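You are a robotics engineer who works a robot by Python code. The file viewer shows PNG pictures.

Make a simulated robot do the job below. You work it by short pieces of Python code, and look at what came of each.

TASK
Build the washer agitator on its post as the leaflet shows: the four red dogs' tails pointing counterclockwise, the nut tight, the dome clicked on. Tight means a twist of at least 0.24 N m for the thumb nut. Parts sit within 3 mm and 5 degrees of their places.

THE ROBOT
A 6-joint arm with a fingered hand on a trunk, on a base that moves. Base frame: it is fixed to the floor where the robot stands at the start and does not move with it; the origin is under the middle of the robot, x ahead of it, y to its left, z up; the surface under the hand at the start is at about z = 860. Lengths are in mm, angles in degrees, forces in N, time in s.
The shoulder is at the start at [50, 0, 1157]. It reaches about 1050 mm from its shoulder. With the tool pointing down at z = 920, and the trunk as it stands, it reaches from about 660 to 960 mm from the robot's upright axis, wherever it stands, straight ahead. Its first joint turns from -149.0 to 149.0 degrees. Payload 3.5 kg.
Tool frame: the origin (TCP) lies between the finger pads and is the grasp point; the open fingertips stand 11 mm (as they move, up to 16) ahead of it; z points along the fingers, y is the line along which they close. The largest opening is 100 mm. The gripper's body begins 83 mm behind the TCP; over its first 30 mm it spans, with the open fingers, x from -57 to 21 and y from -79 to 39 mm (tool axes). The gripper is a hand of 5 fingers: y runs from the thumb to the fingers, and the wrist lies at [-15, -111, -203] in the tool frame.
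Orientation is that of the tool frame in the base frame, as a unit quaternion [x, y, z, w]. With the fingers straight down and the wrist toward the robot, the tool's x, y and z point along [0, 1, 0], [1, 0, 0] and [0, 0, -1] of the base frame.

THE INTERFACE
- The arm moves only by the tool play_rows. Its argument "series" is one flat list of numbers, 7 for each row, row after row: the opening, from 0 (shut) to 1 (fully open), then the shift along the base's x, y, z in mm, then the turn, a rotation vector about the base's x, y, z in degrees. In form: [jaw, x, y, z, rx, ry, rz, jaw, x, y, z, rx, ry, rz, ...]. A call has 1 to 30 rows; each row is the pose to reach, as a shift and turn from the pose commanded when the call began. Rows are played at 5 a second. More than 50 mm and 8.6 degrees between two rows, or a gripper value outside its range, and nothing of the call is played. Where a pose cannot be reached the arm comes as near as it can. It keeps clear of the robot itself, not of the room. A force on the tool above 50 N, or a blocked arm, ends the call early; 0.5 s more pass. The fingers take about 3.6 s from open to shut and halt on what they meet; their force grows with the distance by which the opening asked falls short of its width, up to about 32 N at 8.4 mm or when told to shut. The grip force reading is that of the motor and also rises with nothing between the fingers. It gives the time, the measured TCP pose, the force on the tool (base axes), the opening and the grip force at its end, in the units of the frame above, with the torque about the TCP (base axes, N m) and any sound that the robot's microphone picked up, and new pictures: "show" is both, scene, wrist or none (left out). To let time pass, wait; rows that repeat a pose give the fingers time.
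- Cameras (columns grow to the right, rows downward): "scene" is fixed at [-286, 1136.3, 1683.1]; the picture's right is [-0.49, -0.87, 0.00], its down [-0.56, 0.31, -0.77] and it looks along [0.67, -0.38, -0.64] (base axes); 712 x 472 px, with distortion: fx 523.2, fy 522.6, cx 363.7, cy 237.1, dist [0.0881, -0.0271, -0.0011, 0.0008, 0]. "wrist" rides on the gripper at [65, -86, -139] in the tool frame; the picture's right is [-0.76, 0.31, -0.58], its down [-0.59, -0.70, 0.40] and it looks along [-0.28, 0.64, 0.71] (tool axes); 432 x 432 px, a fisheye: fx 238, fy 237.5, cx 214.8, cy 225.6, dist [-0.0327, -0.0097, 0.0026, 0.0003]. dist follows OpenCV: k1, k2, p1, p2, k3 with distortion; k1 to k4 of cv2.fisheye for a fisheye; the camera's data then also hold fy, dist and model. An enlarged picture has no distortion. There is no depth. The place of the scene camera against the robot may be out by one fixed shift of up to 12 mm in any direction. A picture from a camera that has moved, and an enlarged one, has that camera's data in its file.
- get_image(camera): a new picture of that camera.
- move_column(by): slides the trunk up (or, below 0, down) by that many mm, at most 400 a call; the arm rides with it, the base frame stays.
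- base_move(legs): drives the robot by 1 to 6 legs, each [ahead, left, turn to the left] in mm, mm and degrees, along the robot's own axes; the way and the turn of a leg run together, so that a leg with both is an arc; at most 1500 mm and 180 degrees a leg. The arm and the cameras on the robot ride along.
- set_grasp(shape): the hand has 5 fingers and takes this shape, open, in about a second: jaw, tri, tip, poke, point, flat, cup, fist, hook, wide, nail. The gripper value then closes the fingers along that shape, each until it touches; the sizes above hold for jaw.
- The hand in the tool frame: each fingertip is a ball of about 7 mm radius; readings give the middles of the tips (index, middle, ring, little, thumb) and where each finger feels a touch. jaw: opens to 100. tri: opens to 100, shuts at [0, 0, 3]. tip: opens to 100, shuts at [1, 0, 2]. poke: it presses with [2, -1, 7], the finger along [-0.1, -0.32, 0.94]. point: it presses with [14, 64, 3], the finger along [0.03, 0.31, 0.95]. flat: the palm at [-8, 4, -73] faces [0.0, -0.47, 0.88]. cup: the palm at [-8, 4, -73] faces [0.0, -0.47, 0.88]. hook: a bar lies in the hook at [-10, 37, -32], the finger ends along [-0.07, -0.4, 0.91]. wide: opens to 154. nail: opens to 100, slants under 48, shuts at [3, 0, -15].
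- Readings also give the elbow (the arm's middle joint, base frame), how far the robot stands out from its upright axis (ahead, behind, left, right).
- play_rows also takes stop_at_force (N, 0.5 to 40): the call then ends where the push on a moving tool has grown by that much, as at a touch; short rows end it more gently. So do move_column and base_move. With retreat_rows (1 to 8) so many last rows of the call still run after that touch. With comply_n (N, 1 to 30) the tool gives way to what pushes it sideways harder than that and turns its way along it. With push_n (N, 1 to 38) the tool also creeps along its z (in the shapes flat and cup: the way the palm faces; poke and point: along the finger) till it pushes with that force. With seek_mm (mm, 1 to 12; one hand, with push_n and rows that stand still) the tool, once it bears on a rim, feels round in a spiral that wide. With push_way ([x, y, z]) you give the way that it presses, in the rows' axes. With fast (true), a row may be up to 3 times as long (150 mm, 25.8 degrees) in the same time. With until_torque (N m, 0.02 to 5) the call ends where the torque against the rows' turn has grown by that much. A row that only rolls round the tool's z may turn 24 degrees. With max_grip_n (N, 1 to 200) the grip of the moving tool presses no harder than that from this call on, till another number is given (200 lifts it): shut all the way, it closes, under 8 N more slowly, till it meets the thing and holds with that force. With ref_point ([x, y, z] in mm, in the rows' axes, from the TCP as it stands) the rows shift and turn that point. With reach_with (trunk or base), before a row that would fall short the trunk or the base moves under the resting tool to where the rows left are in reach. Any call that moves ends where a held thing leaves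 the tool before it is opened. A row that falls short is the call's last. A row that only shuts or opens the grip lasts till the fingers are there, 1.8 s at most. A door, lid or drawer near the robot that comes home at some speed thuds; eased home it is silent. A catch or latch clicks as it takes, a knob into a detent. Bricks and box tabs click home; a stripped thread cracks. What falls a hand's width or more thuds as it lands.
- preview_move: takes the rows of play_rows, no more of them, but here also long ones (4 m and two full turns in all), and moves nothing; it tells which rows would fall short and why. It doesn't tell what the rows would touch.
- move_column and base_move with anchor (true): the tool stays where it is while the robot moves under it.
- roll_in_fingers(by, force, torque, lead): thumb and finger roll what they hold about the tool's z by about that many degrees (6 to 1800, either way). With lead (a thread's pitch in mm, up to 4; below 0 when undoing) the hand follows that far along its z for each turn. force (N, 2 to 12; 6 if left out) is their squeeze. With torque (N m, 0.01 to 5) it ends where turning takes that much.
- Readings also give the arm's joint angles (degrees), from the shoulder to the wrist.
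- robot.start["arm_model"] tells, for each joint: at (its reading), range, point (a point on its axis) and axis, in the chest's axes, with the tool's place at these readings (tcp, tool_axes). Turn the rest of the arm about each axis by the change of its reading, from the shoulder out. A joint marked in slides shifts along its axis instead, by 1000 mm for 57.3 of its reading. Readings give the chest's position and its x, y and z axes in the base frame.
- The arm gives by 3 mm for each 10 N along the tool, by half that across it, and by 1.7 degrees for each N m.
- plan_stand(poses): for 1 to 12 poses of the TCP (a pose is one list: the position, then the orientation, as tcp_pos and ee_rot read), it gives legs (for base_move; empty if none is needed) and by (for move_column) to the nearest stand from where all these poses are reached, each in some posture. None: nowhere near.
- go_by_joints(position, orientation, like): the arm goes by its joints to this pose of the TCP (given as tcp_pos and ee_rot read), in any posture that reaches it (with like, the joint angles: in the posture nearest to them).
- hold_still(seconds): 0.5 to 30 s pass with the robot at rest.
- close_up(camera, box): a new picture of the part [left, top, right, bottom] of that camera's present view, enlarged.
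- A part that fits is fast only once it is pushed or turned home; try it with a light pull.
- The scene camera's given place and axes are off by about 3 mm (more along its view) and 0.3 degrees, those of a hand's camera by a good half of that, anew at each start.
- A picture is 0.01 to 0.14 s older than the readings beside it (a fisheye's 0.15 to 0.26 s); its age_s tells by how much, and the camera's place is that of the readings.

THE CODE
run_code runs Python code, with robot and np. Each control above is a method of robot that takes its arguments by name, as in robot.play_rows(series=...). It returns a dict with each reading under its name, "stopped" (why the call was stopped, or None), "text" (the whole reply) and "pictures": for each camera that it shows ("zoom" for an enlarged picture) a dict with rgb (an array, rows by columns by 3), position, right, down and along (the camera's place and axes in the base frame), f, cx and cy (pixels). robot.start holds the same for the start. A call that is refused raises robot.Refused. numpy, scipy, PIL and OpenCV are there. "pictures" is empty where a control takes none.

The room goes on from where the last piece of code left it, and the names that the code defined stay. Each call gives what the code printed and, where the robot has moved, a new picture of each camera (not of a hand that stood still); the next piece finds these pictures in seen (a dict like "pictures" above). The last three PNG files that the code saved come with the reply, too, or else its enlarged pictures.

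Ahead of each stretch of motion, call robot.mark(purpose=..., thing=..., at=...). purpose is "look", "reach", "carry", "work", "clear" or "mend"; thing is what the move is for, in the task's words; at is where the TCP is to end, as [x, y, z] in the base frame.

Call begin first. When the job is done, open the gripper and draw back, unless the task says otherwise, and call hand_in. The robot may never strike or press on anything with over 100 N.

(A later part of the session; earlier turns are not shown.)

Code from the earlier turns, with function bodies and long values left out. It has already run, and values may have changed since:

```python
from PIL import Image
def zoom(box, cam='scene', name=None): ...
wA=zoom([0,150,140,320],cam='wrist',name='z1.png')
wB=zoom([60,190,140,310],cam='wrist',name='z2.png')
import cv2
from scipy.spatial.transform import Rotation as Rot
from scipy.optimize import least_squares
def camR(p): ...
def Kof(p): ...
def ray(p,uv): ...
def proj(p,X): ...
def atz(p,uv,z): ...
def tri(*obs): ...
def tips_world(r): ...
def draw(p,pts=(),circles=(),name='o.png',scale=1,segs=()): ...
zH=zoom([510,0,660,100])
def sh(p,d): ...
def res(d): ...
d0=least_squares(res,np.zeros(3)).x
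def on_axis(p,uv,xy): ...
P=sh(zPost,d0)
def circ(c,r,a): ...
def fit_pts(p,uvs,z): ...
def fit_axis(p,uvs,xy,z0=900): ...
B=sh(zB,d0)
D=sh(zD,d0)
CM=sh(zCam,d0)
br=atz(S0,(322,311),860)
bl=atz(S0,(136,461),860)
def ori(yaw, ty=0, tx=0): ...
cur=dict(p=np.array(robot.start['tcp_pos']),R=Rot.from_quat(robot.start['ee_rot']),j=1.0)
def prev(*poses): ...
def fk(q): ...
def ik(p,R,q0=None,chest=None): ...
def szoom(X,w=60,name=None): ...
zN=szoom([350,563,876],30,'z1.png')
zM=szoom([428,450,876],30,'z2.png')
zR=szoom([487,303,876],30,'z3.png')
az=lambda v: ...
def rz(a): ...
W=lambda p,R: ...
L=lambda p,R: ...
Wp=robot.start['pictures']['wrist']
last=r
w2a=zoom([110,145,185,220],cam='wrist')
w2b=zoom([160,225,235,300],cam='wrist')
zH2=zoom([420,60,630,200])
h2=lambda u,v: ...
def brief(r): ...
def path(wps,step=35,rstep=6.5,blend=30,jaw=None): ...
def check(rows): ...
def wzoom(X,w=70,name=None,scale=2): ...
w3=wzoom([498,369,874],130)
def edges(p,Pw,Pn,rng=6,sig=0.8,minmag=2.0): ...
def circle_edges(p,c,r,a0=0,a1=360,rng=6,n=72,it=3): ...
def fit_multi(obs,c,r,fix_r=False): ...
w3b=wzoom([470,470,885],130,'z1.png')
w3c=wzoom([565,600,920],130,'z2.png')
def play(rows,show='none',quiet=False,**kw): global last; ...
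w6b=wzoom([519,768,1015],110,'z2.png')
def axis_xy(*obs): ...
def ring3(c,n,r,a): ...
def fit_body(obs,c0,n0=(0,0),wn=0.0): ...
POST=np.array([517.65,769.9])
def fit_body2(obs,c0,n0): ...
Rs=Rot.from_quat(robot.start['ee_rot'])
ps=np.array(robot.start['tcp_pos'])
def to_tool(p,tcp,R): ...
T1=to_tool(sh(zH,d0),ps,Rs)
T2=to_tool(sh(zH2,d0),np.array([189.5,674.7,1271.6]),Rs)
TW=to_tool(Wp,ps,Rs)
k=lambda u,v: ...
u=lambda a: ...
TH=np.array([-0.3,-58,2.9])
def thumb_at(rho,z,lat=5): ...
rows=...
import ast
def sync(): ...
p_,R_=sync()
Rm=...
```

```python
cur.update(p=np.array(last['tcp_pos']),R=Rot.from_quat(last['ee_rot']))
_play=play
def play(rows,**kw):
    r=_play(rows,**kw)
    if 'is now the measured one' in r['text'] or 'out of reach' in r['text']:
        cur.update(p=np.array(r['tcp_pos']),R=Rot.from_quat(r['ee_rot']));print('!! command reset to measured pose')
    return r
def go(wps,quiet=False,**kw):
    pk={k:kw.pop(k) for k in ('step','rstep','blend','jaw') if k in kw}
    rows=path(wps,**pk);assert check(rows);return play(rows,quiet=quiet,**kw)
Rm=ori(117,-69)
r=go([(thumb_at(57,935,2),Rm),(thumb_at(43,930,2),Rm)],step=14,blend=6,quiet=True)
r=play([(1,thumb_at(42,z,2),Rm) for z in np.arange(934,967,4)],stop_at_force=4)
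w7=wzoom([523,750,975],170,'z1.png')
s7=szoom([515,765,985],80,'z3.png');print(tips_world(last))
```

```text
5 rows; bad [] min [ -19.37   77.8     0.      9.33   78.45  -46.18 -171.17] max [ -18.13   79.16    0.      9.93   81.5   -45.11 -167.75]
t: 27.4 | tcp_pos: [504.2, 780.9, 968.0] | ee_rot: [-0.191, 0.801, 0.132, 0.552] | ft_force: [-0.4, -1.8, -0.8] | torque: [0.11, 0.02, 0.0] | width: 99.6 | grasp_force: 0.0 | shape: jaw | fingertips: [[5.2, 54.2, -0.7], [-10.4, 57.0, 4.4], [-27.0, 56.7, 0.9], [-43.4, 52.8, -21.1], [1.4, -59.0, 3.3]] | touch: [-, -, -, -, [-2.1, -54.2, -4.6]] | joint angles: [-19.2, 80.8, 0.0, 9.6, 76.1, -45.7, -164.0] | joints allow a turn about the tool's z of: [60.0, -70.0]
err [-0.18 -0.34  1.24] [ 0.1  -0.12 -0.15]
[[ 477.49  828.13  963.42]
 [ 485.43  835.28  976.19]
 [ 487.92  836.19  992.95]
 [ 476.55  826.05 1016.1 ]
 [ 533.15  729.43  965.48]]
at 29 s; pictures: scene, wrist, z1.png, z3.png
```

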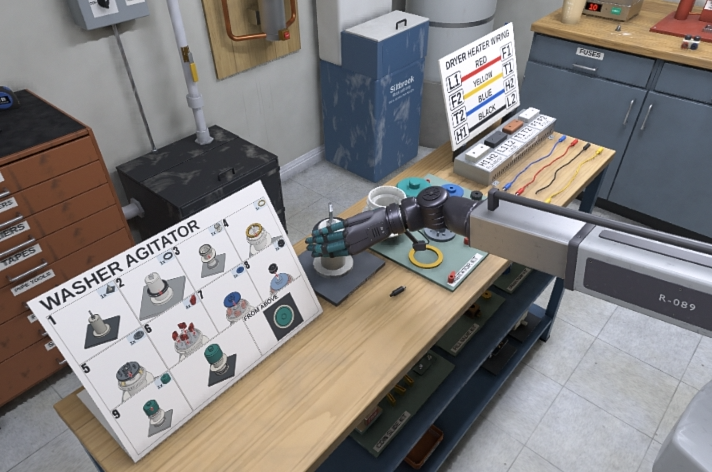

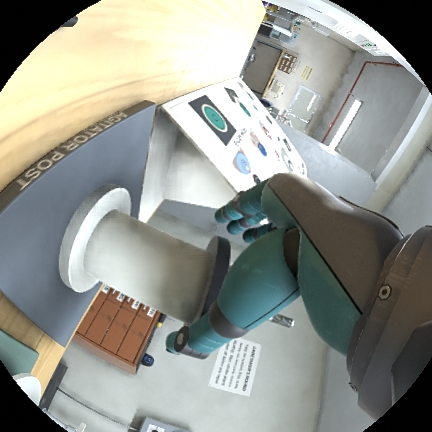

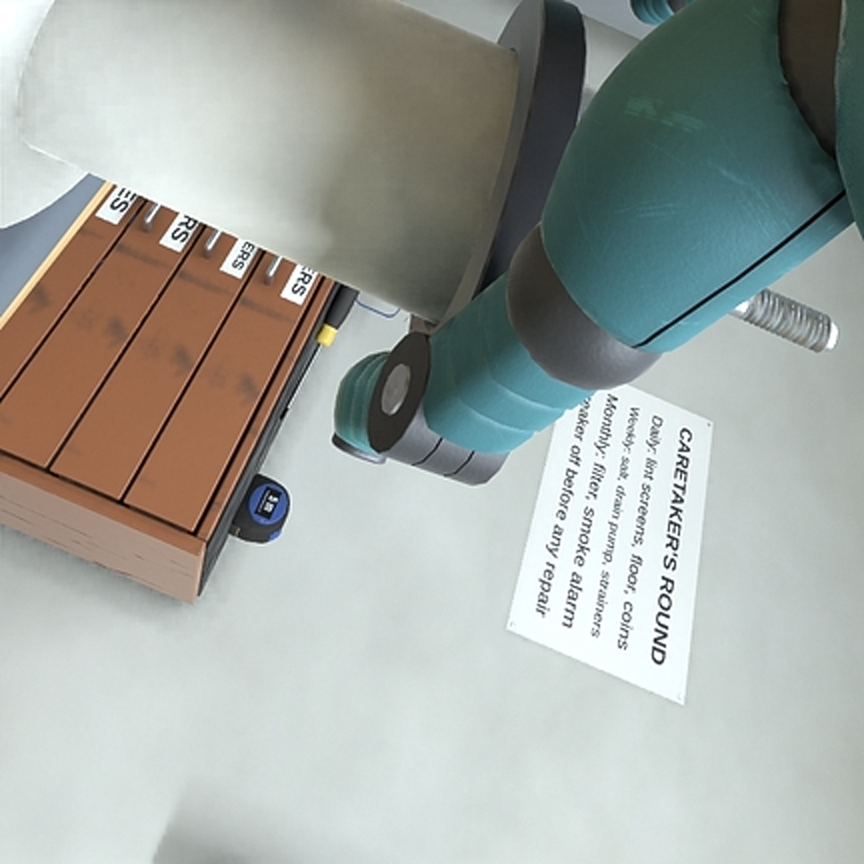

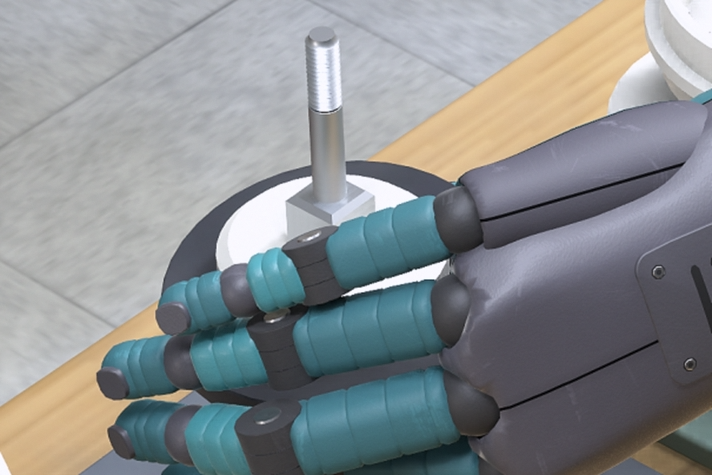

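```python
rows=[]
for z,t,rho in zip(np.linspace(962,903,10),np.linspace(-69,-64,10),np.linspace(44,46,10)):
    Rm=ori(117,t);rows.append((1,thumb_at(rho,z,2),Rm))
assert check(rows)
robot.mark(purpose='carry',thing='black ring',at=[float(v) for v in rows[-1][1]])
r=play(rows,stop_at_force=5)
w7=wzoom([523,760,930],220,'z1.png')
s7=szoom([515,765,945],120,'z3.png');print(tips_world(last))
```

```text
10 rows; bad [] min [ -19.28   77.03    0.      9.57   73.94  -46.11 -164.06] max [ -19.2    80.58    0.     10.52   75.93  -45.8  -162.15]
t: 33.1 | tcp_pos: [504.8, 776.3, 903.8] | ee_rot: [-0.199, 0.823, 0.121, 0.517] | ft_force: [-0.3, -0.1, -1.0] | torque: [0.02, -0.01, -0.01] | width: 99.4 | grasp_force: 0.0 | shape: jaw | fingertips: [[5.2, 54.2, -0.7], [-10.4, 57.0, 4.4], [-27.0, 56.7, 0.9], [-43.4, 52.8, -21.1], [-0.5, -58.4, 2.9]] | joint angles: [-19.0, 76.9, 0.0, 10.5, 74.1, -46.0, -162.7] | joints allow a turn about the tool's z of: [70.0, -70.0]
err [-0.95 -1.19 -0.2 ] [-0.25 -0.33 -0.05]
[[477.67 823.28 899.07]
 [486.51 831.   910.87]
 [490.24 832.68 927.34]
 [480.64 823.61 951.71]
 [533.79 725.52 903.37]]
at 33 s; pictures: scene, wrist, z1.png, z3.png
```

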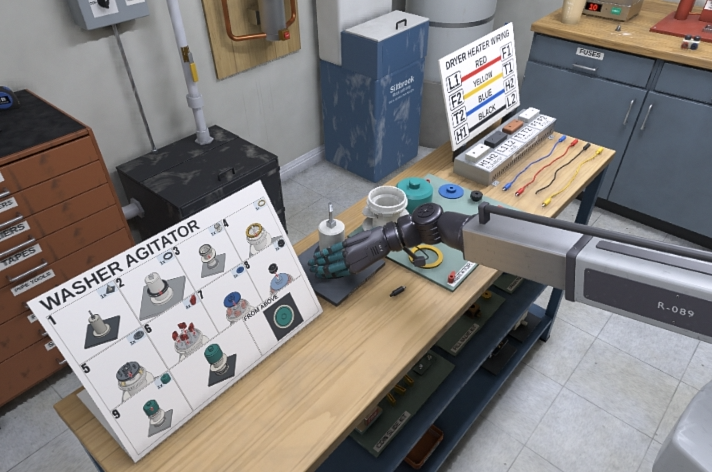

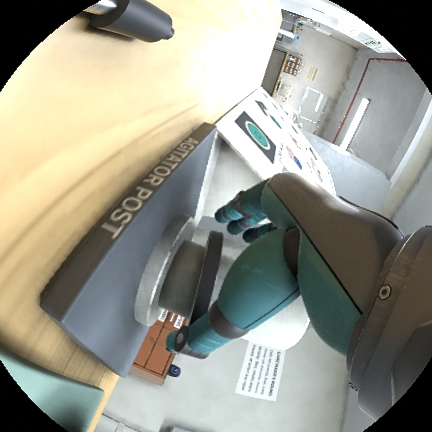

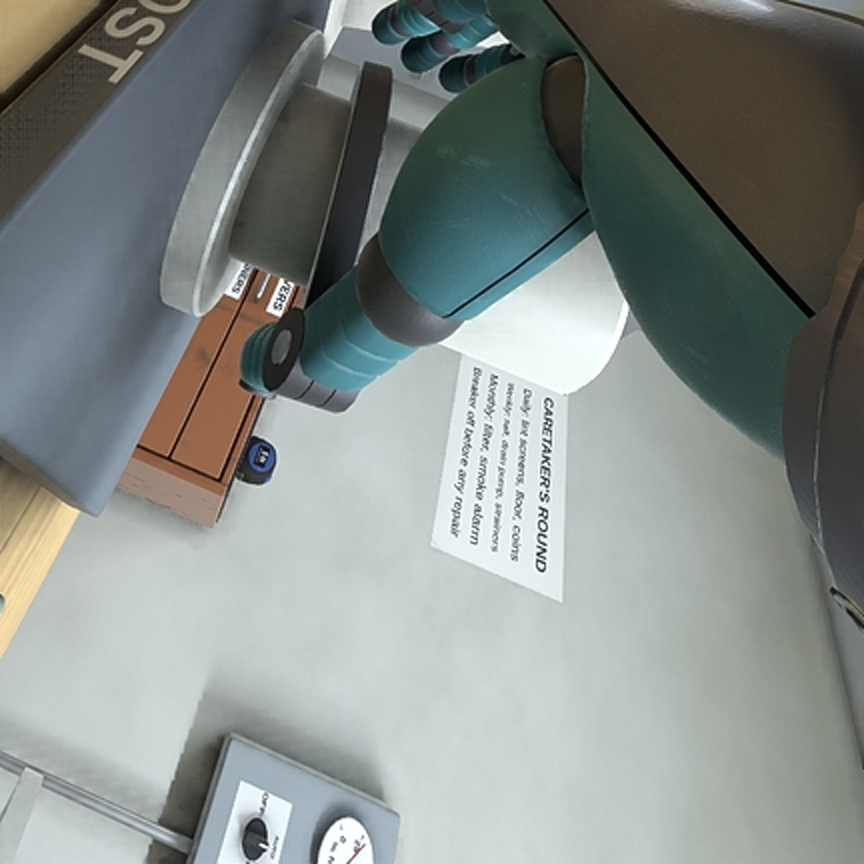

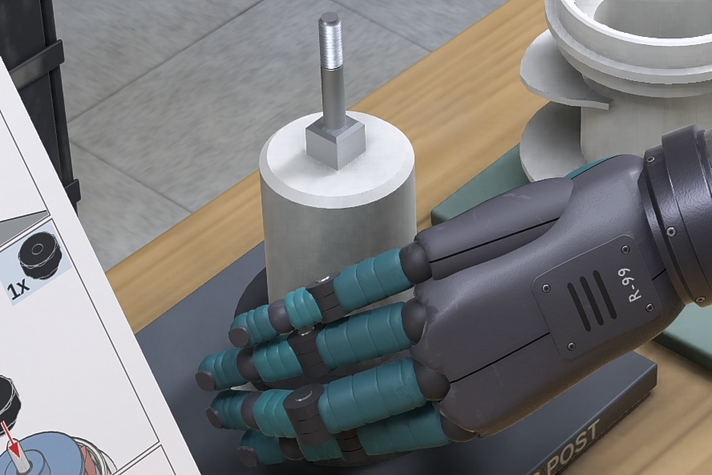

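```python
AUG=axis_xy((w3c,h2(515,475)),(B,(221,159)))[0];print(AUG)
Rm=ori(117,-62)
robot.mark(purpose='clear',thing='black ring',at=[480,745,1000])
p1=thumb_at(59,900,0)
r=play([(1,thumb_at(47,897,2),Rm),(1,thumb_at(52,896,2),Rm),(1,p1,Rm)],quiet=True)
robot.mark(purpose='reach',thing='white auger',at=[float(AUG[0]),float(AUG[1]),958])
r=go([(p1+25*u(205)+[0,0,35],ori(115,-58)),(p1+35*u(205)+[0,0,170],ori(95,-30)),([520,665,1075],ori(72,-12)),([AUG[0],AUG[1],1015],ori(55))],step=36,rstep=7,blend=25)
s=szoom([515,765,930],120,'z3.png')
```

```text
[558.83 604.84]
15 rows; bad [] min [ -21.48   78.88    0.      8.69   26.2   -70.44 -154.94] max [ -9.41  99.66   0.    14.37  68.52 -47.9  -49.41]
t: 37.5 | tcp_pos: [558.2, 603.9, 1015.6] | ee_rot: [0.299, 0.954, -0.001, 0.002] | ft_force: [-1.3, 0.5, 0.7] | torque: [0.02, 0.02, -0.04] | width: 99.4 | grasp_force: 0.0 | shape: jaw | fingertips: [[5.2, 54.2, -0.7], [-10.4, 57.0, 4.4], [-27.0, 56.7, 0.9], [-43.4, 52.8, -21.1], [-0.5, -58.4, 2.9]] | joint angles: [-9.3, 94.9, 0.0, 14.4, 27.4, -69.4, -49.8] | joints allow a turn about the tool's z of: [140.0, -30.0]
err [-0.63 -0.94  0.6 ] [-0.18 -0.18  0.2 ]
at 38 s; pictures: scene, wrist, z3.png
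```

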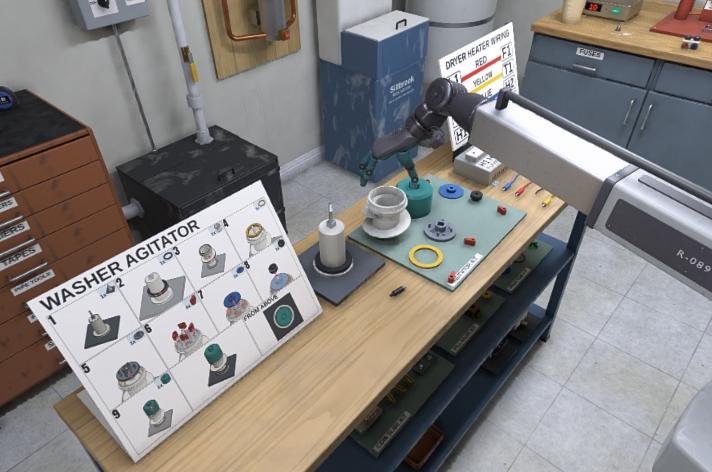

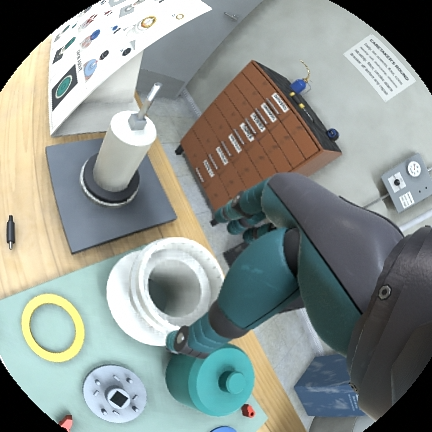

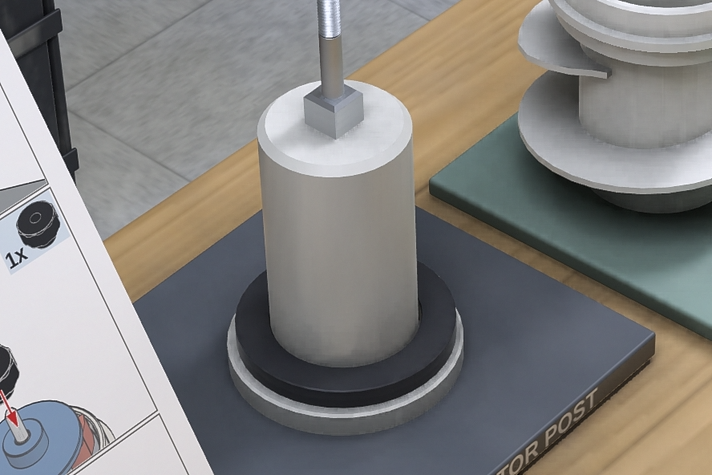

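```python
w8a=wzoom([560,603,955],140,'z1.png');w8b=wzoom([517.6,770,1015],80,'z2.png');w8c=wzoom([500,486,885],90,'z3.png')
w8d=wzoom([618,487,945],70);w8e=wzoom([441,568,871],90);w8f=wzoom([425,450,880],40)
```

```text
at 38 s; pictures: z1.png, z2.png, z3.png
```

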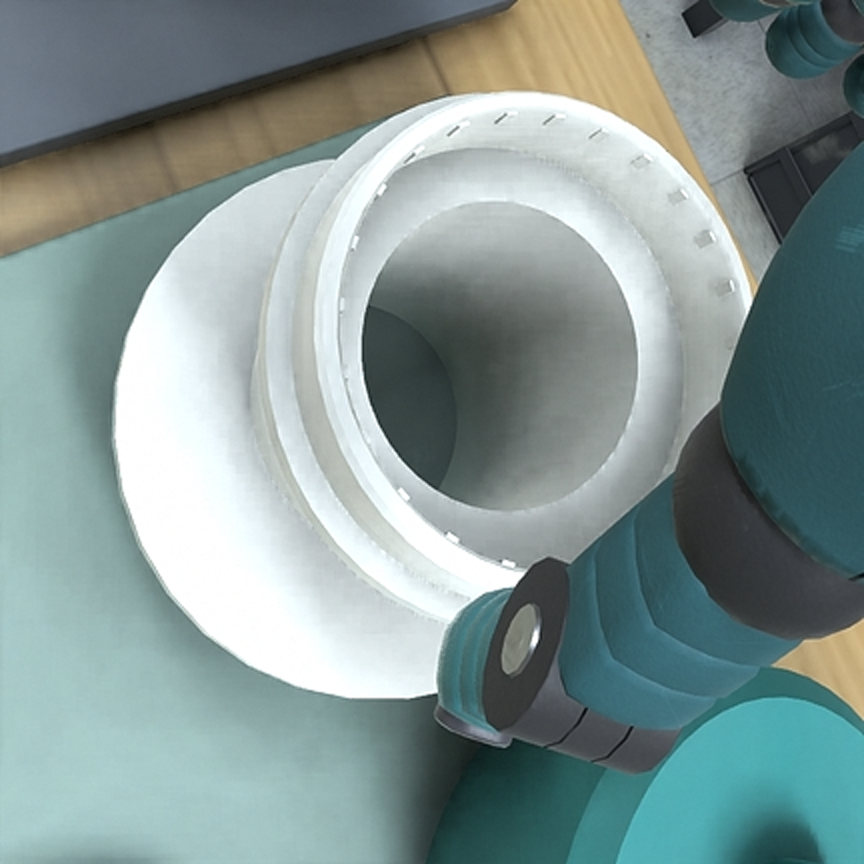

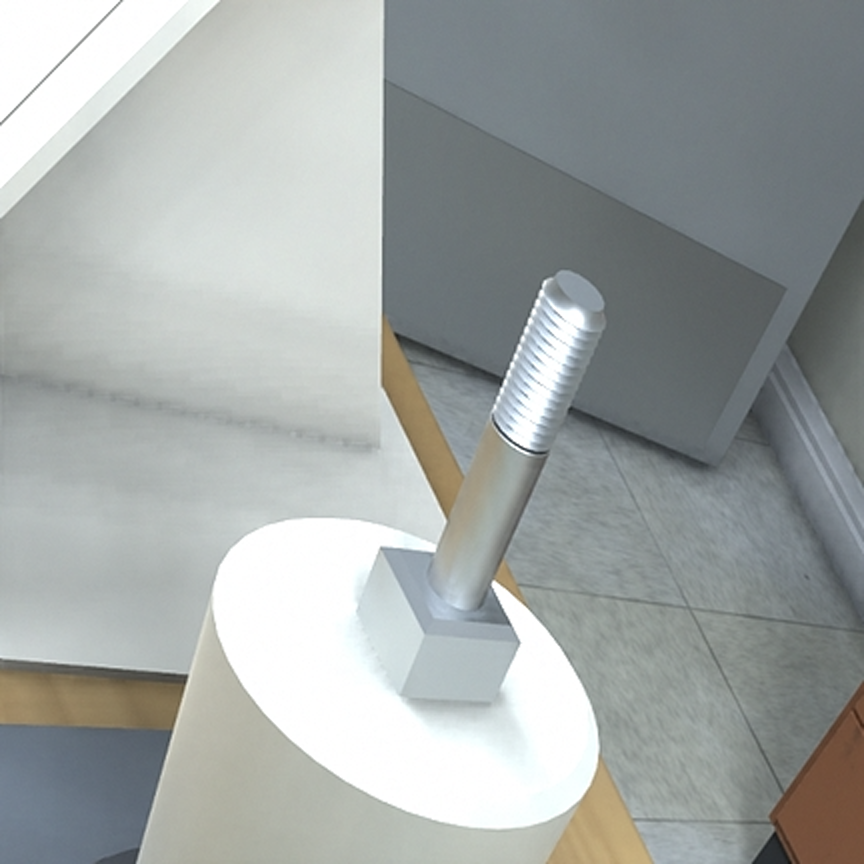

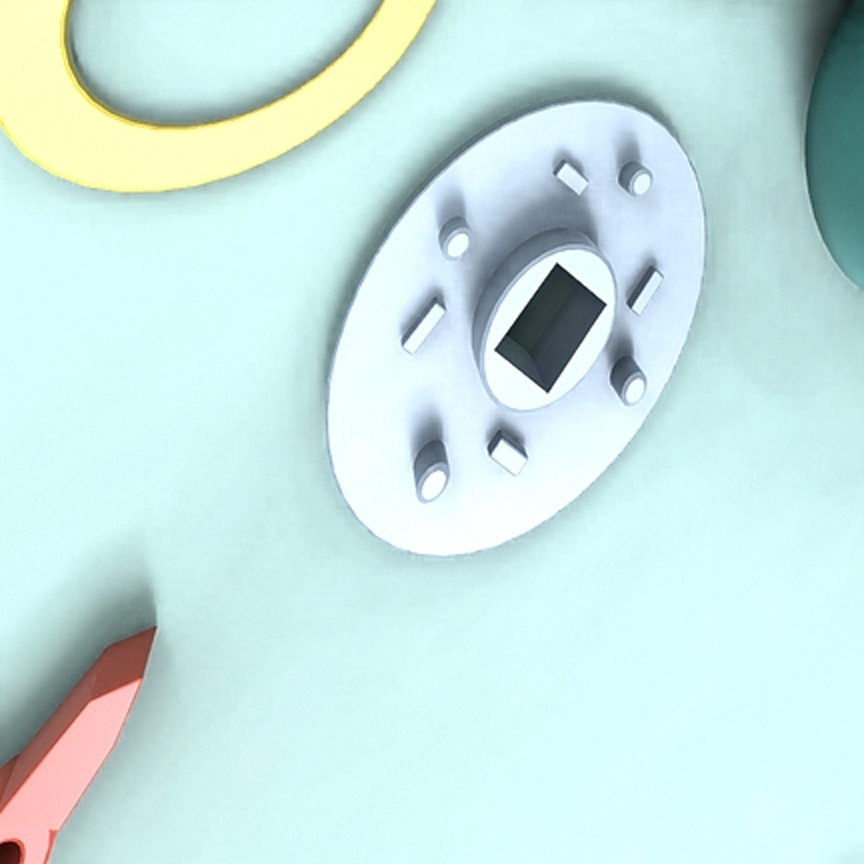

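```python
draw(w8d,name='z1.png',scale=2);draw(w8f,name='z2.png',scale=2)
zl=sh(zoom([230,280,330,350]),d0)
ex=(br-bl)/np.linalg.norm(br-bl);ey=np.array([548.59,898.18,1122.44])-br;ey/=np.linalg.norm(ey)
gx,gy=np.meshgrid(np.linspace(-125,5,700),np.linspace(115,-5,650))
U=proj(zl,br+gx[...,None]*ex+gy[...,None]*ey).reshape(650,700,2).astype(np.float32)
Image.fromarray(cv2.remap(zl['rgb'],U[...,0],U[...,1],cv2.INTER_CUBIC)).save('z3.png')
```

```text
at 38 s; pictures: z1.png, z2.png, z3.png
```

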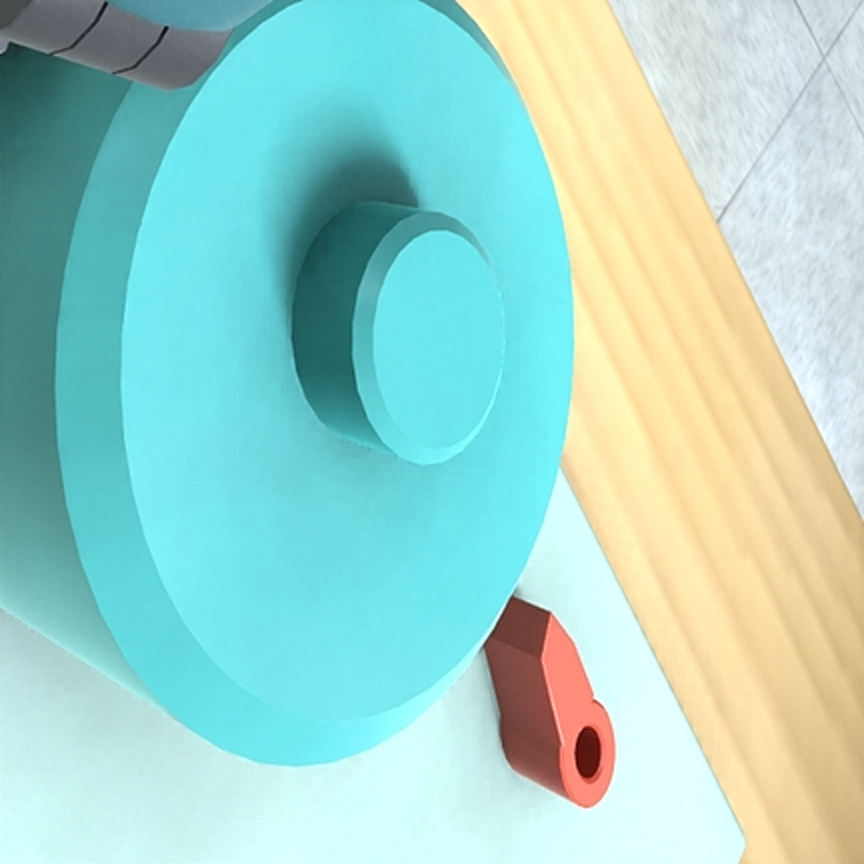

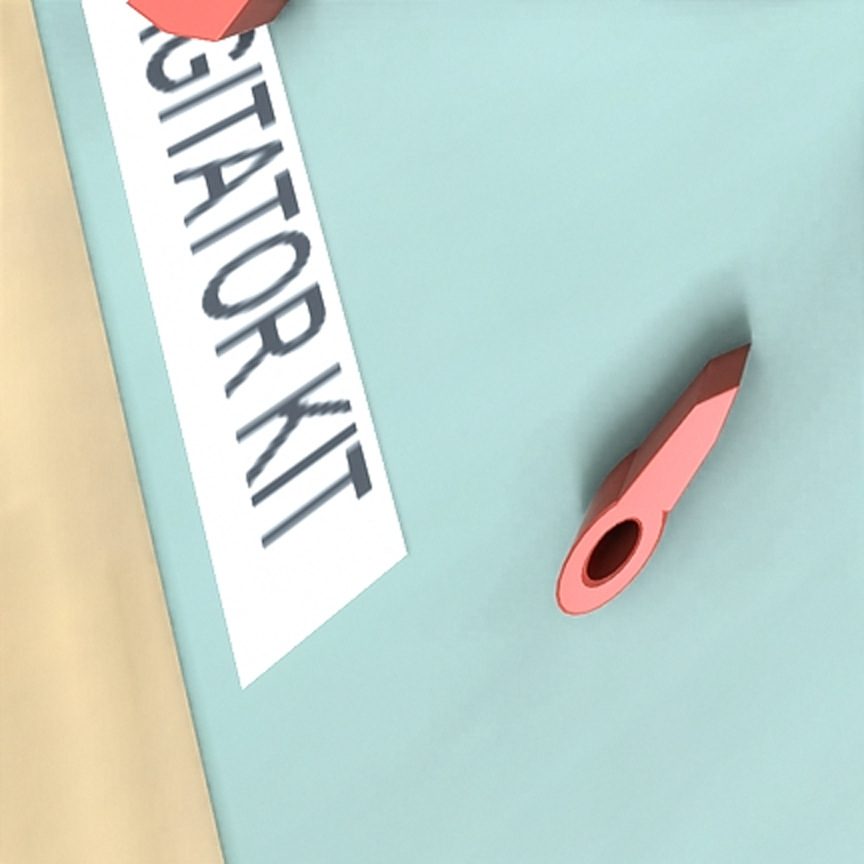

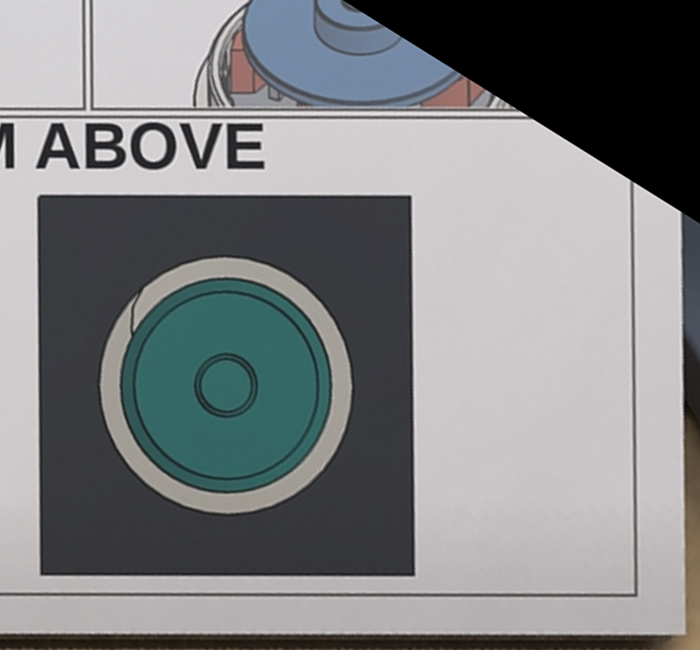

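```python
OBS={
'stud':[(P,(340,54)),(w2a,h2(675,193)),(w8b,h2(580,291))],
'sq155':[(P,(353,298)),(w6b,h2(390,250)),(w8b,h2(380,546))],
'sq245':[(P,(407,261)),(w6b,h2(343,361)),(w8b,h2(423,633))],
'sq335':[(w6b,h2(407,399)),(w8b,h2(520,642))],
'c0':[(CM,(326,116)),(w8c,h2(607,304)),(w3b,h2(696,526)),(w2b,h2(695,272))],
'c270':[(CM,(414,133)),(w8c,h2(548,394)),(w3b,h2(663,563)),(w2b,h2(712,326))],
'c180':[(CM,(396,186)),(w8c,h2(495,350)),(w3b,h2(641,465)),(w2b,h2(669,332))],
'c90':[(CM,(305,168)),(w8c,h2(556,263)),(w3b,h2(677,428)),(w2b,h2(653,277))],
'dM':[(zM,(402,211)),(wA,(217,296)),(w2b,h2(687,626)),(w3b,h2(243,617)),(w8f,h2(613,550))],
'dN':[(zN,(355,227)),(w2b,h2(188,640))],
'dF':[(D,(60,87)),(wB,(326,81)),(w8d,h2(588,752))],
'dR':[(zR,(396,217)),(wB,(274,359))],
'blue':[(D,(227,140)),(wB,(323,157.5)),(w3,h2(826,293))],
'nut':[(D,(405,181)),(wB,(318,242)),(w3,h2(738,530))],
'knob':[(B,(384,66)),(wB,(175,20)),(w8d,h2(438,340))],
}
is_scene=lambda p:p['position'][2]>1600
def adj(p,v):
    M=camR(p);q=dict(p);q['position']=np.array(p['position'])+M.T@v[:3];N=Rot.from_rotvec(v[3:6],degrees=True).as_matrix()@M
    q['right'],q['down'],q['along']=N;return q
def bundle():
    names=list(OBS);keys=sorted({tuple(p['position']) for o in OBS.values() for p,_ in o if not is_scene(p)})
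    X0=np.array([tri(*OBS[n])[0] for n in names]);nk=len(keys)
    def f(v):
        out=[v[:3]/6,v[3:6]/.3,v[6:9]/1.8,v[9:12]/.18,(v[12:12+6*nk].reshape(-1,6)/[.4,.4,.4,.08,.08,.08]).ravel()];X=v[12+6*nk:].reshape(-1,3)
        for n,x in zip(names,X):
            for p,uv in OBS[n]:
                if is_scene(p): q=adj(p,v[:6])
                else: i=12+6*keys.index(tuple(p['position']));q=adj(p,v[6:12]+v[i:i+6])
                out.append((proj(q,x)[0]-uv)/1.0)
        return np.concatenate(out)
    s=least_squares(f,np.r_[np.zeros(12+6*nk),X0.ravel()],loss='soft_l1');print('rms',np.sqrt(np.mean(s.fun**2)),'scene',s.x[:6],'wrist',s.x[6:12]);print(s.x[12:12+6*nk].reshape(-1,6))
    return s.x[:6],s.x[6:12],dict(zip(names,s.x[12+6*nk:].reshape(-1,3)))
vS,vW,PT=bundle()
for n in PT: print(n,PT[n])
cal=lambda p:adj(p,vS if is_scene(p) else vW)
Bc,wc=cal(B),cal(w8a)
c=tri((Bc,(220,198)),(wc,h2(500,356)))[0];print(c)
e1=circle_edges(wc,c,28.7,rng=8);e2=circle_edges(Bc,c,28.7,-110,50,rng=5);print(e1[1:],e2[1:],fb:=fit_multi([(wc,e1[0]),(Bc,e2[0])],c,28.7))
AUG=fb[0][:2]
print(' rim outer',fit_axis(Bc,[(108,158),(220,94),(334,160),(220,225)],AUG,980),'inner',fit_axis(Bc,[(119,157),(220,99),(323,158),(220,217)],AUG,980))
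w=cal(w3c)
for nm,uv in dict(rim=(606,237),beadtop=(554,221),beadbot=(535,226),cupbot=(490,266),cone=(444,351)).items():
    X=on_axis(w,h2(*uv),AUG);print(nm,X[2].round(1),np.linalg.norm(X[:2]-AUG).round(1))
for zz in (938,943):
    print([(round(az(atz(Bc,uv,zz)[:2]-AUG)),round(np.linalg.norm(atz(Bc,uv,zz)[:2]-AUG))) for uv in ((165,279),(130,277),(100,268),(80,255),(74,240),(88,216))])
```

```text
rms 0.5258346084671036 scene [ 7.46  0.56  0.49 -0.19  0.28 -0.14] wrist [ 2.16  0.97 -3.61 -0.21 -0.03 -0.15]
[[-0.11 -0.15 -0.19 -0.09  0.06  0.02]
 [ 0.81 -0.17 -0.18  0.   -0.04 -0.06]
 [ 0.15  0.07  0.12  0.02 -0.13  0.02]
 [-0.2   0.07 -0.07  0.01  0.03 -0.  ]
 [-0.16  0.22  0.25 -0.    0.03 -0.01]]
stud [ 515.72  767.83 1049.85]
sq155 [ 506.08  772.46 1001.64]
sq245 [ 511.4   758.57 1001.75]
sq335 [ 525.72  764.79 1001.24]
c0 [511.11 483.83 896.34]
c270 [499.13 473.65 896.73]
c180 [488.9  484.96 896.41]
c90 [500.8  495.49 896.3 ]
dM [423.88 445.15 885.99]
dN [346.95 565.11 885.62]
dF [686.96 393.11 885.74]
dR [482.4  300.38 885.72]
blue [627.51 356.9  883.93]
nut [565.29 322.2  890.41]
knob [618.24 485.46 952.72]
[561.44 600.25 959.43]
(array([562.67, 601.11, 959.43]), np.float64(28.68), 72) (array([562.01, 601.34, 959.43]), np.float64(28.57), 72) (array([562.82, 601.1 , 958.82,  28.69]), 0.2)
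 rim outer (array([979.  ,  44.39]), 0.44) inner (array([979.55,  40.03]), 0.42)
rim 977.4 43.0
beadtop 965.9 47.2
beadbot 962.0 47.2
cupbot 952.8 43.4
cone 943.1 32.3
[(110, 32), (94, 42), (81, 50), (70, 55), (59, 57), (42, 55)]
[(116, 38), (101, 46), (88, 53), (76, 57), (66, 57), (49, 53)]
at 38 s; pictures: none, as the robot has not moved
```

```python
POST=np.array([515.8,768.3]);ZM=869.5
_sz,_wz=szoom,wzoom
def szoom(X,w=60,name=None): return cal(_sz(np.array(X)+[0,0,0],w,name))
def wzoom(X,w=70,name=None,scale=2): return cal(_wz(X,w,name,scale))
r=robot.set_grasp(shape='wide');last=r;brief(r);cur['j']=1.0
Ra=ori(55);pa=np.r_[AUG,961]-Ra.apply([-5,0,0])+[0.6,0.8,0]
r=go([(pa,Ra)],step=18,jaw=0.8)
w=wzoom([560,603,965],220,'z1.png');s=szoom([563,601,985],100,'z3.png')
```

```text
t: 38.4 | tcp_pos: [558.3, 604.0, 1015.8] | ee_rot: [0.299, 0.954, -0.001, 0.003] | ft_force: [-0.5, 0.2, 0.0] | torque: [-0.03, 0.04, 0.01] | width: 152.5 | grasp_force: 0.1 | shape: wide | fingertips: [[5.8, 81.9, -20.1], [-11.0, 82.4, -14.2], [-27.7, 81.6, -16.3], [-46.2, 74.1, -38.6], [-0.7, -84.0, -13.9]] | joint angles: [-9.3, 94.9, 0.0, 14.4, 27.4, -69.4, -49.9]
5 rows; bad [] min [ -9.44  90.66   0.    14.23  27.37 -68.83 -51.54] max [ -9.43  94.32   0.    14.32  28.09 -65.59 -49.68]
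t: 39.9 | tcp_pos: [559.1, 604.1, 961.1] | ee_rot: [0.299, 0.954, -0.001, 0.003] | ft_force: [-0.5, 0.4, 0.2] | torque: [-0.02, 0.0, 0.01] | width: 123.7 | grasp_force: 0.1 | shape: wide | fingertips: [[6.3, 67.7, -6.9], [-10.7, 69.0, -2.8], [-27.4, 69.1, -7.0], [-43.9, 64.7, -29.4], [-0.5, -69.2, -2.8]] | joint angles: [-9.3, 90.6, 0.0, 14.3, 28.2, -65.6, -52.1] | joints allow a turn about the tool's z of: [140.0, -40.0]
err [-0.22 -0.67  0.1 ] [-0.21 -0.29  0.2 ]
at 40 s; pictures: scene, wrist, z1.png, z3.png
```

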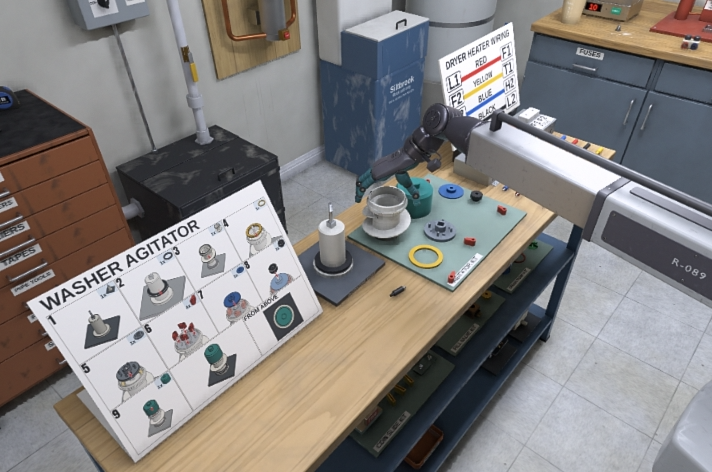

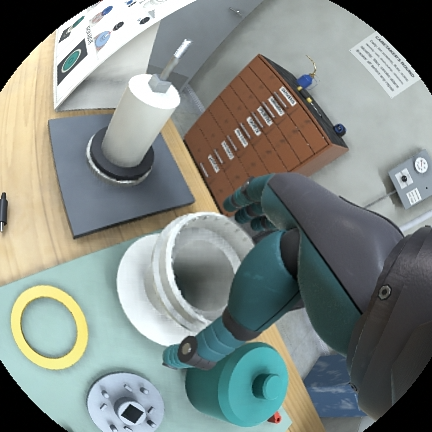

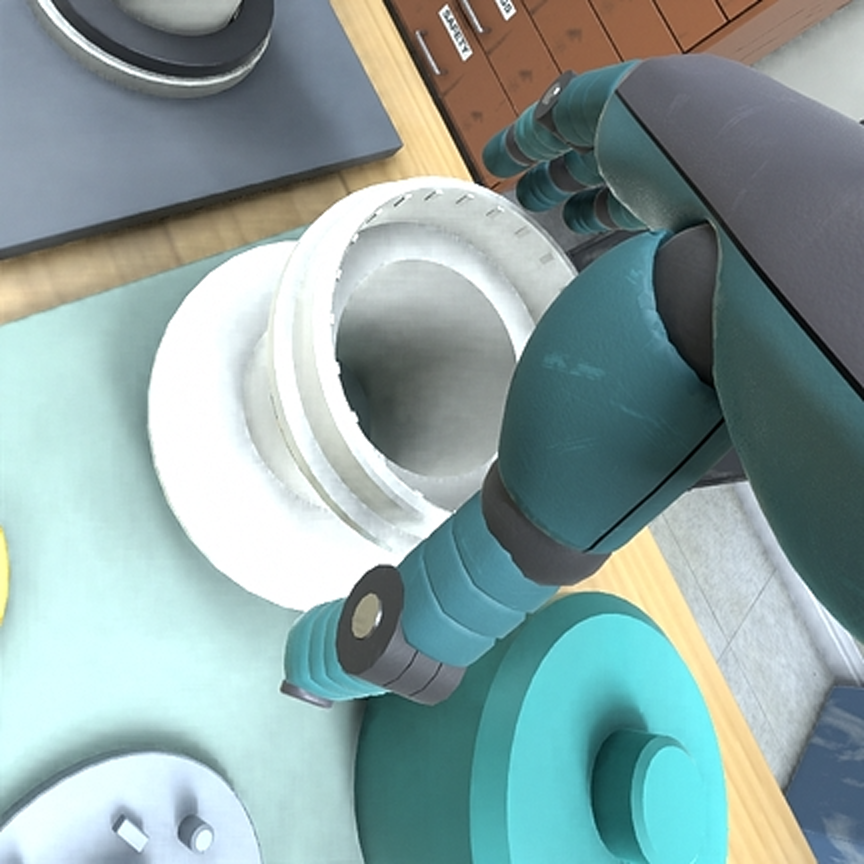

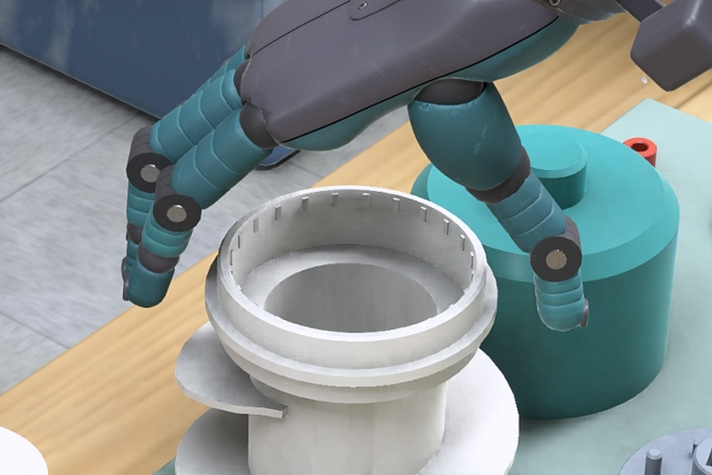

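```python
p=cur['p']+[0,0,-1]
r=play([(0.64,p,Ra),(0.46,p,Ra),(0.46,p,Ra)],max_grip_n=18)
s=szoom([563,601,965],100,'z3.png')
```

```text
t: 41.8 | tcp_pos: [559.9, 604.5, 960.1] | ee_rot: [0.299, 0.954, 0.0, 0.003] | ft_force: [0.6, 0.0, -0.7] | mean force: [0.25, 0.26, 0.31] | torque: [0.08, -0.01, -0.02] | width: 89.8 | grasp_force: 17.9 | shape: wide | fingertips: [[6.1, 50.2, 1.5], [-11.4, 48.3, 3.7], [-27.0, 45.8, 0.1], [-43.3, 44.8, -15.1], [-0.2, -51.7, 3.1]] | touch: [[5.1, 39.6, -16.5], [-10.5, 45.1, -0.9], [-25.6, 40.7, -1.7], -, [-1.2, -48.2, -1.7]] | joint angles: [-9.3, 90.5, 0.0, 14.3, 28.3, -65.5, -52.2] | joints allow a turn about the tool's z of: [140.0, -40.0]
err [ 0.58 -0.27  0.1 ] [-0.1  -0.33  0.2 ]
at 42 s; pictures: scene, wrist, z3.png
```

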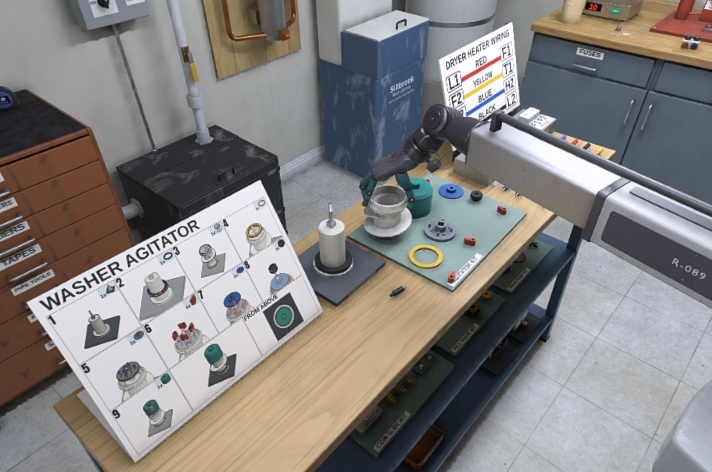

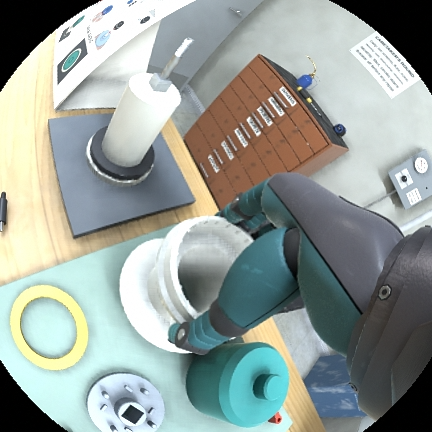

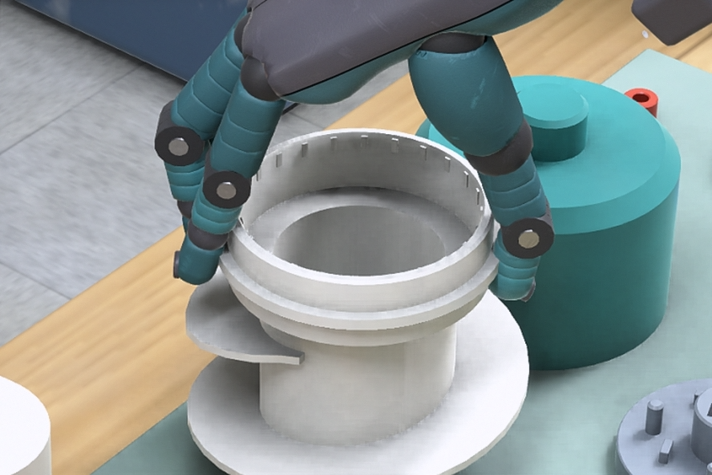

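```python
dA=np.r_[POST-AUG,0];p=cur['p'].copy();pt=p+dA+[0.5,1.5,0]
robot.mark(purpose='carry',thing='white auger',at=[float(pt[0]),float(pt[1]),983])
Z=lambda p,z:np.array([p[0],p[1],z])
r=go([(p+[0,0,30],Ra),(Z(p+0.3*dA,1120),Ra),(Z(p+0.65*dA,1165),Ra),(Z(pt,1160),Ra),(Z(pt,1140),Ra)],step=30,blend=15)
w=wzoom(cur['p']+[0,0,-50],200,'z1.png');s=szoom([516,768,1080],150,'z3.png')
```

```text
12 rows; bad [] min [-23.19  91.87   0.    14.25  19.28 -75.78 -50.92] max [ -9.42 106.22   0.    15.92  27.84 -66.66 -32.03]
t: 44.7 | tcp_pos: [513.1, 772.1, 1139.4] | ee_rot: [0.299, 0.954, -0.001, 0.003] | ft_force: [0.0, -0.7, -0.9] | torque: [-0.01, -0.01, 0.05] | width: 89.3 | grasp_force: 18.3 | shape: wide | fingertips: [[6.1, 50.2, 1.5], [-11.4, 48.3, 3.7], [-26.3, 45.1, 1.3], [-43.3, 44.8, -15.1], [0.5, -54.0, 3.0]] | touch: [[6.3, 40.1, -16.0], [-9.6, 44.8, -1.4], [-26.0, 39.8, -2.2], -, [-1.5, -48.4, -1.3]] | joint angles: [-23.0, 104.3, 0.0, 15.8, 19.5, -72.7, -32.9] | joints allow a turn about the tool's z of: [100.0, -30.0]
err [ 0.3  -1.37 -0.6 ] [-0.21 -0.29  0.2 ]
at 45 s; pictures: scene, wrist, z1.png, z3.png
```

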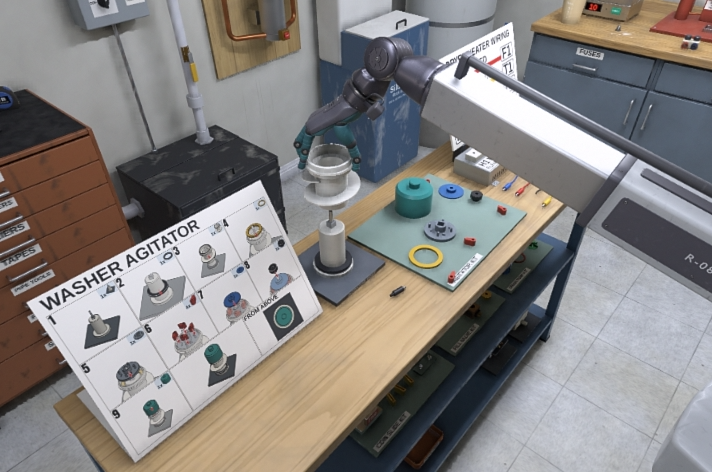

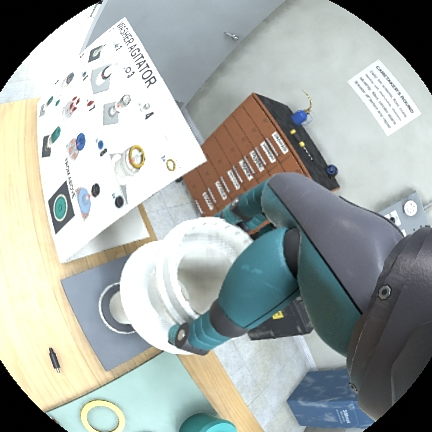

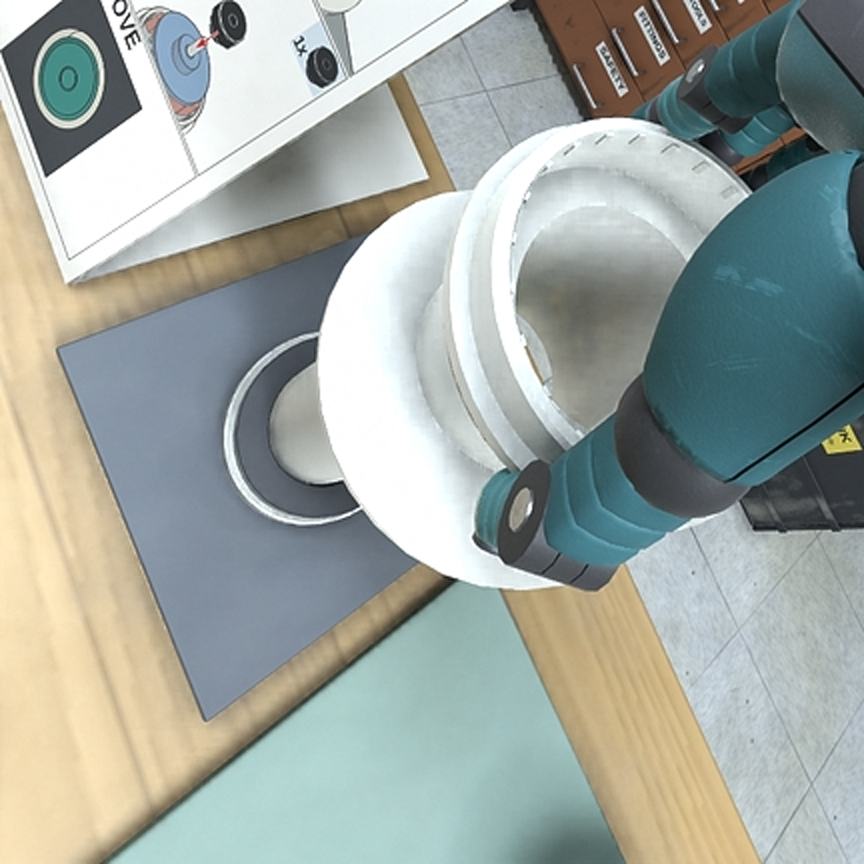

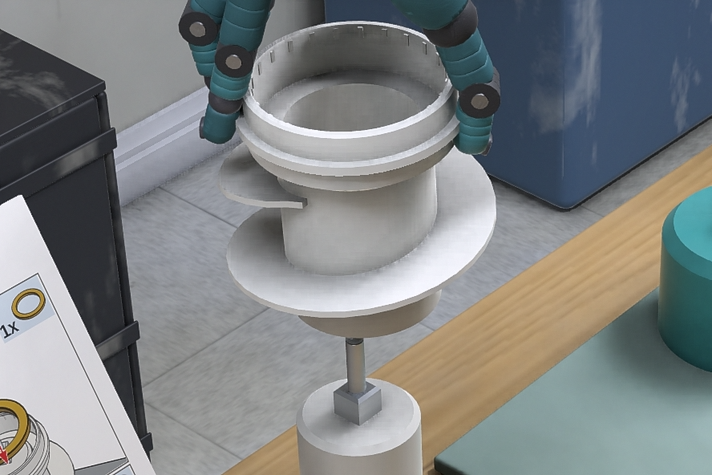

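```python
s9=szoom([516,768,1105],115,'z3.png');w9=wzoom(cur['p']+[0,0,0],130,'z1.png')
```

```text
at 45 s; pictures: z3.png, z1.png
```

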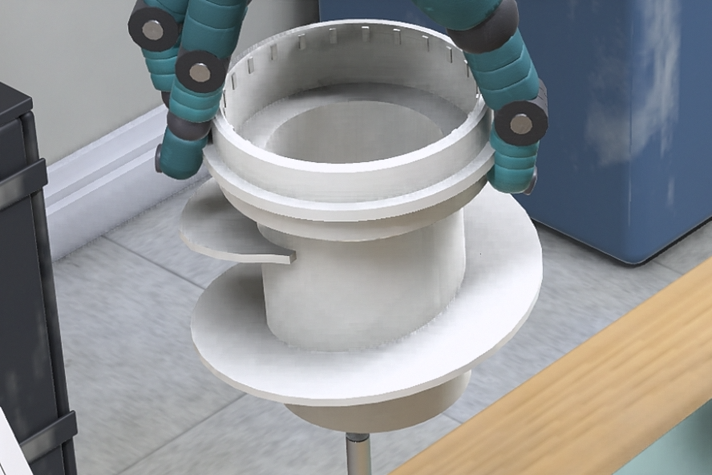

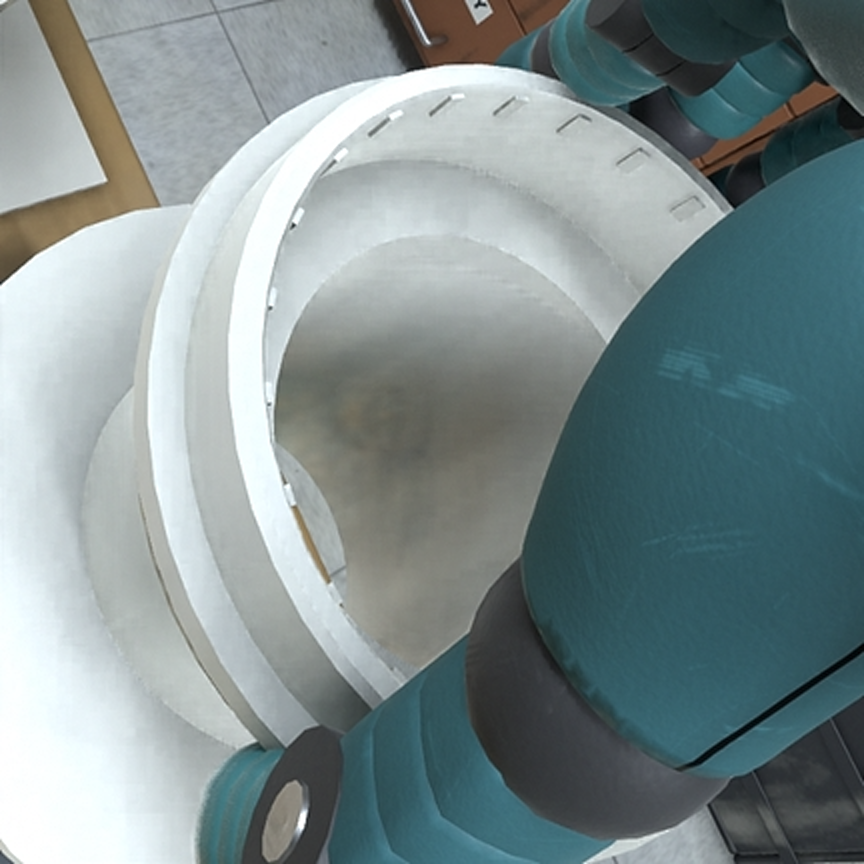

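```python
H2=lambda L_:[h2(*u_) for u_ in L_]
bo=fit_axis(Bc,[(150,401),(175,416),(215,422),(260,414),(290,392)],AUG,870);bi=fit_axis(wc,H2([(372,305),(420,332),(456,400),(440,490)]),AUG,870);print(bo,bi)
ob=[(s9,[(260,151),(300,160),(340,163),(400,157),(450,134),(300,29),(360,24),(420,31)],40.1,0),(s9,[(300,25),(360,19),(420,26)],44.3,0),
(s9,[(285,404),(320,426),(370,433),(420,422),(460,394),(471,374)],bo[0][1],bo[0][0]-979.2),
(w9,H2([(275,420),(300,315),(360,254),(440,235),(520,260)]),28.7,-20.4),(w9,H2([(280,443),(320,487),(345,560)]),bi[0][1],bi[0][0]-979.2),
(w9,H2([(229,380),(250,228),(300,140),(400,76),(480,64),(275,580),(340,672)]),44.3,0)]
c,n,e=fit_body2(ob,[516,768,1158],(0.02,0.03));print(c,np.degrees(n[:2]),e,'bottom',c-110*n,'post',POST)
a=np.linspace(0,2*np.pi,90);sg=[ring3(c+h*n,n,r_,a) for _,_,r_,h in ob]
draw(w9,segs=sg,name='z1.png',scale=2);draw(s9,segs=sg,name='z2.png')
```

```text
(array([872.49,  34.08]), 0.29) (array([872.1 ,  29.52]), 0.17)
[ 516.99  764.41 1160.07] [-0.63  1.96] 0.44 bottom [ 518.2   760.65 1050.14] post [515.8 768.3]
at 45 s; pictures: z1.png, z2.png
```

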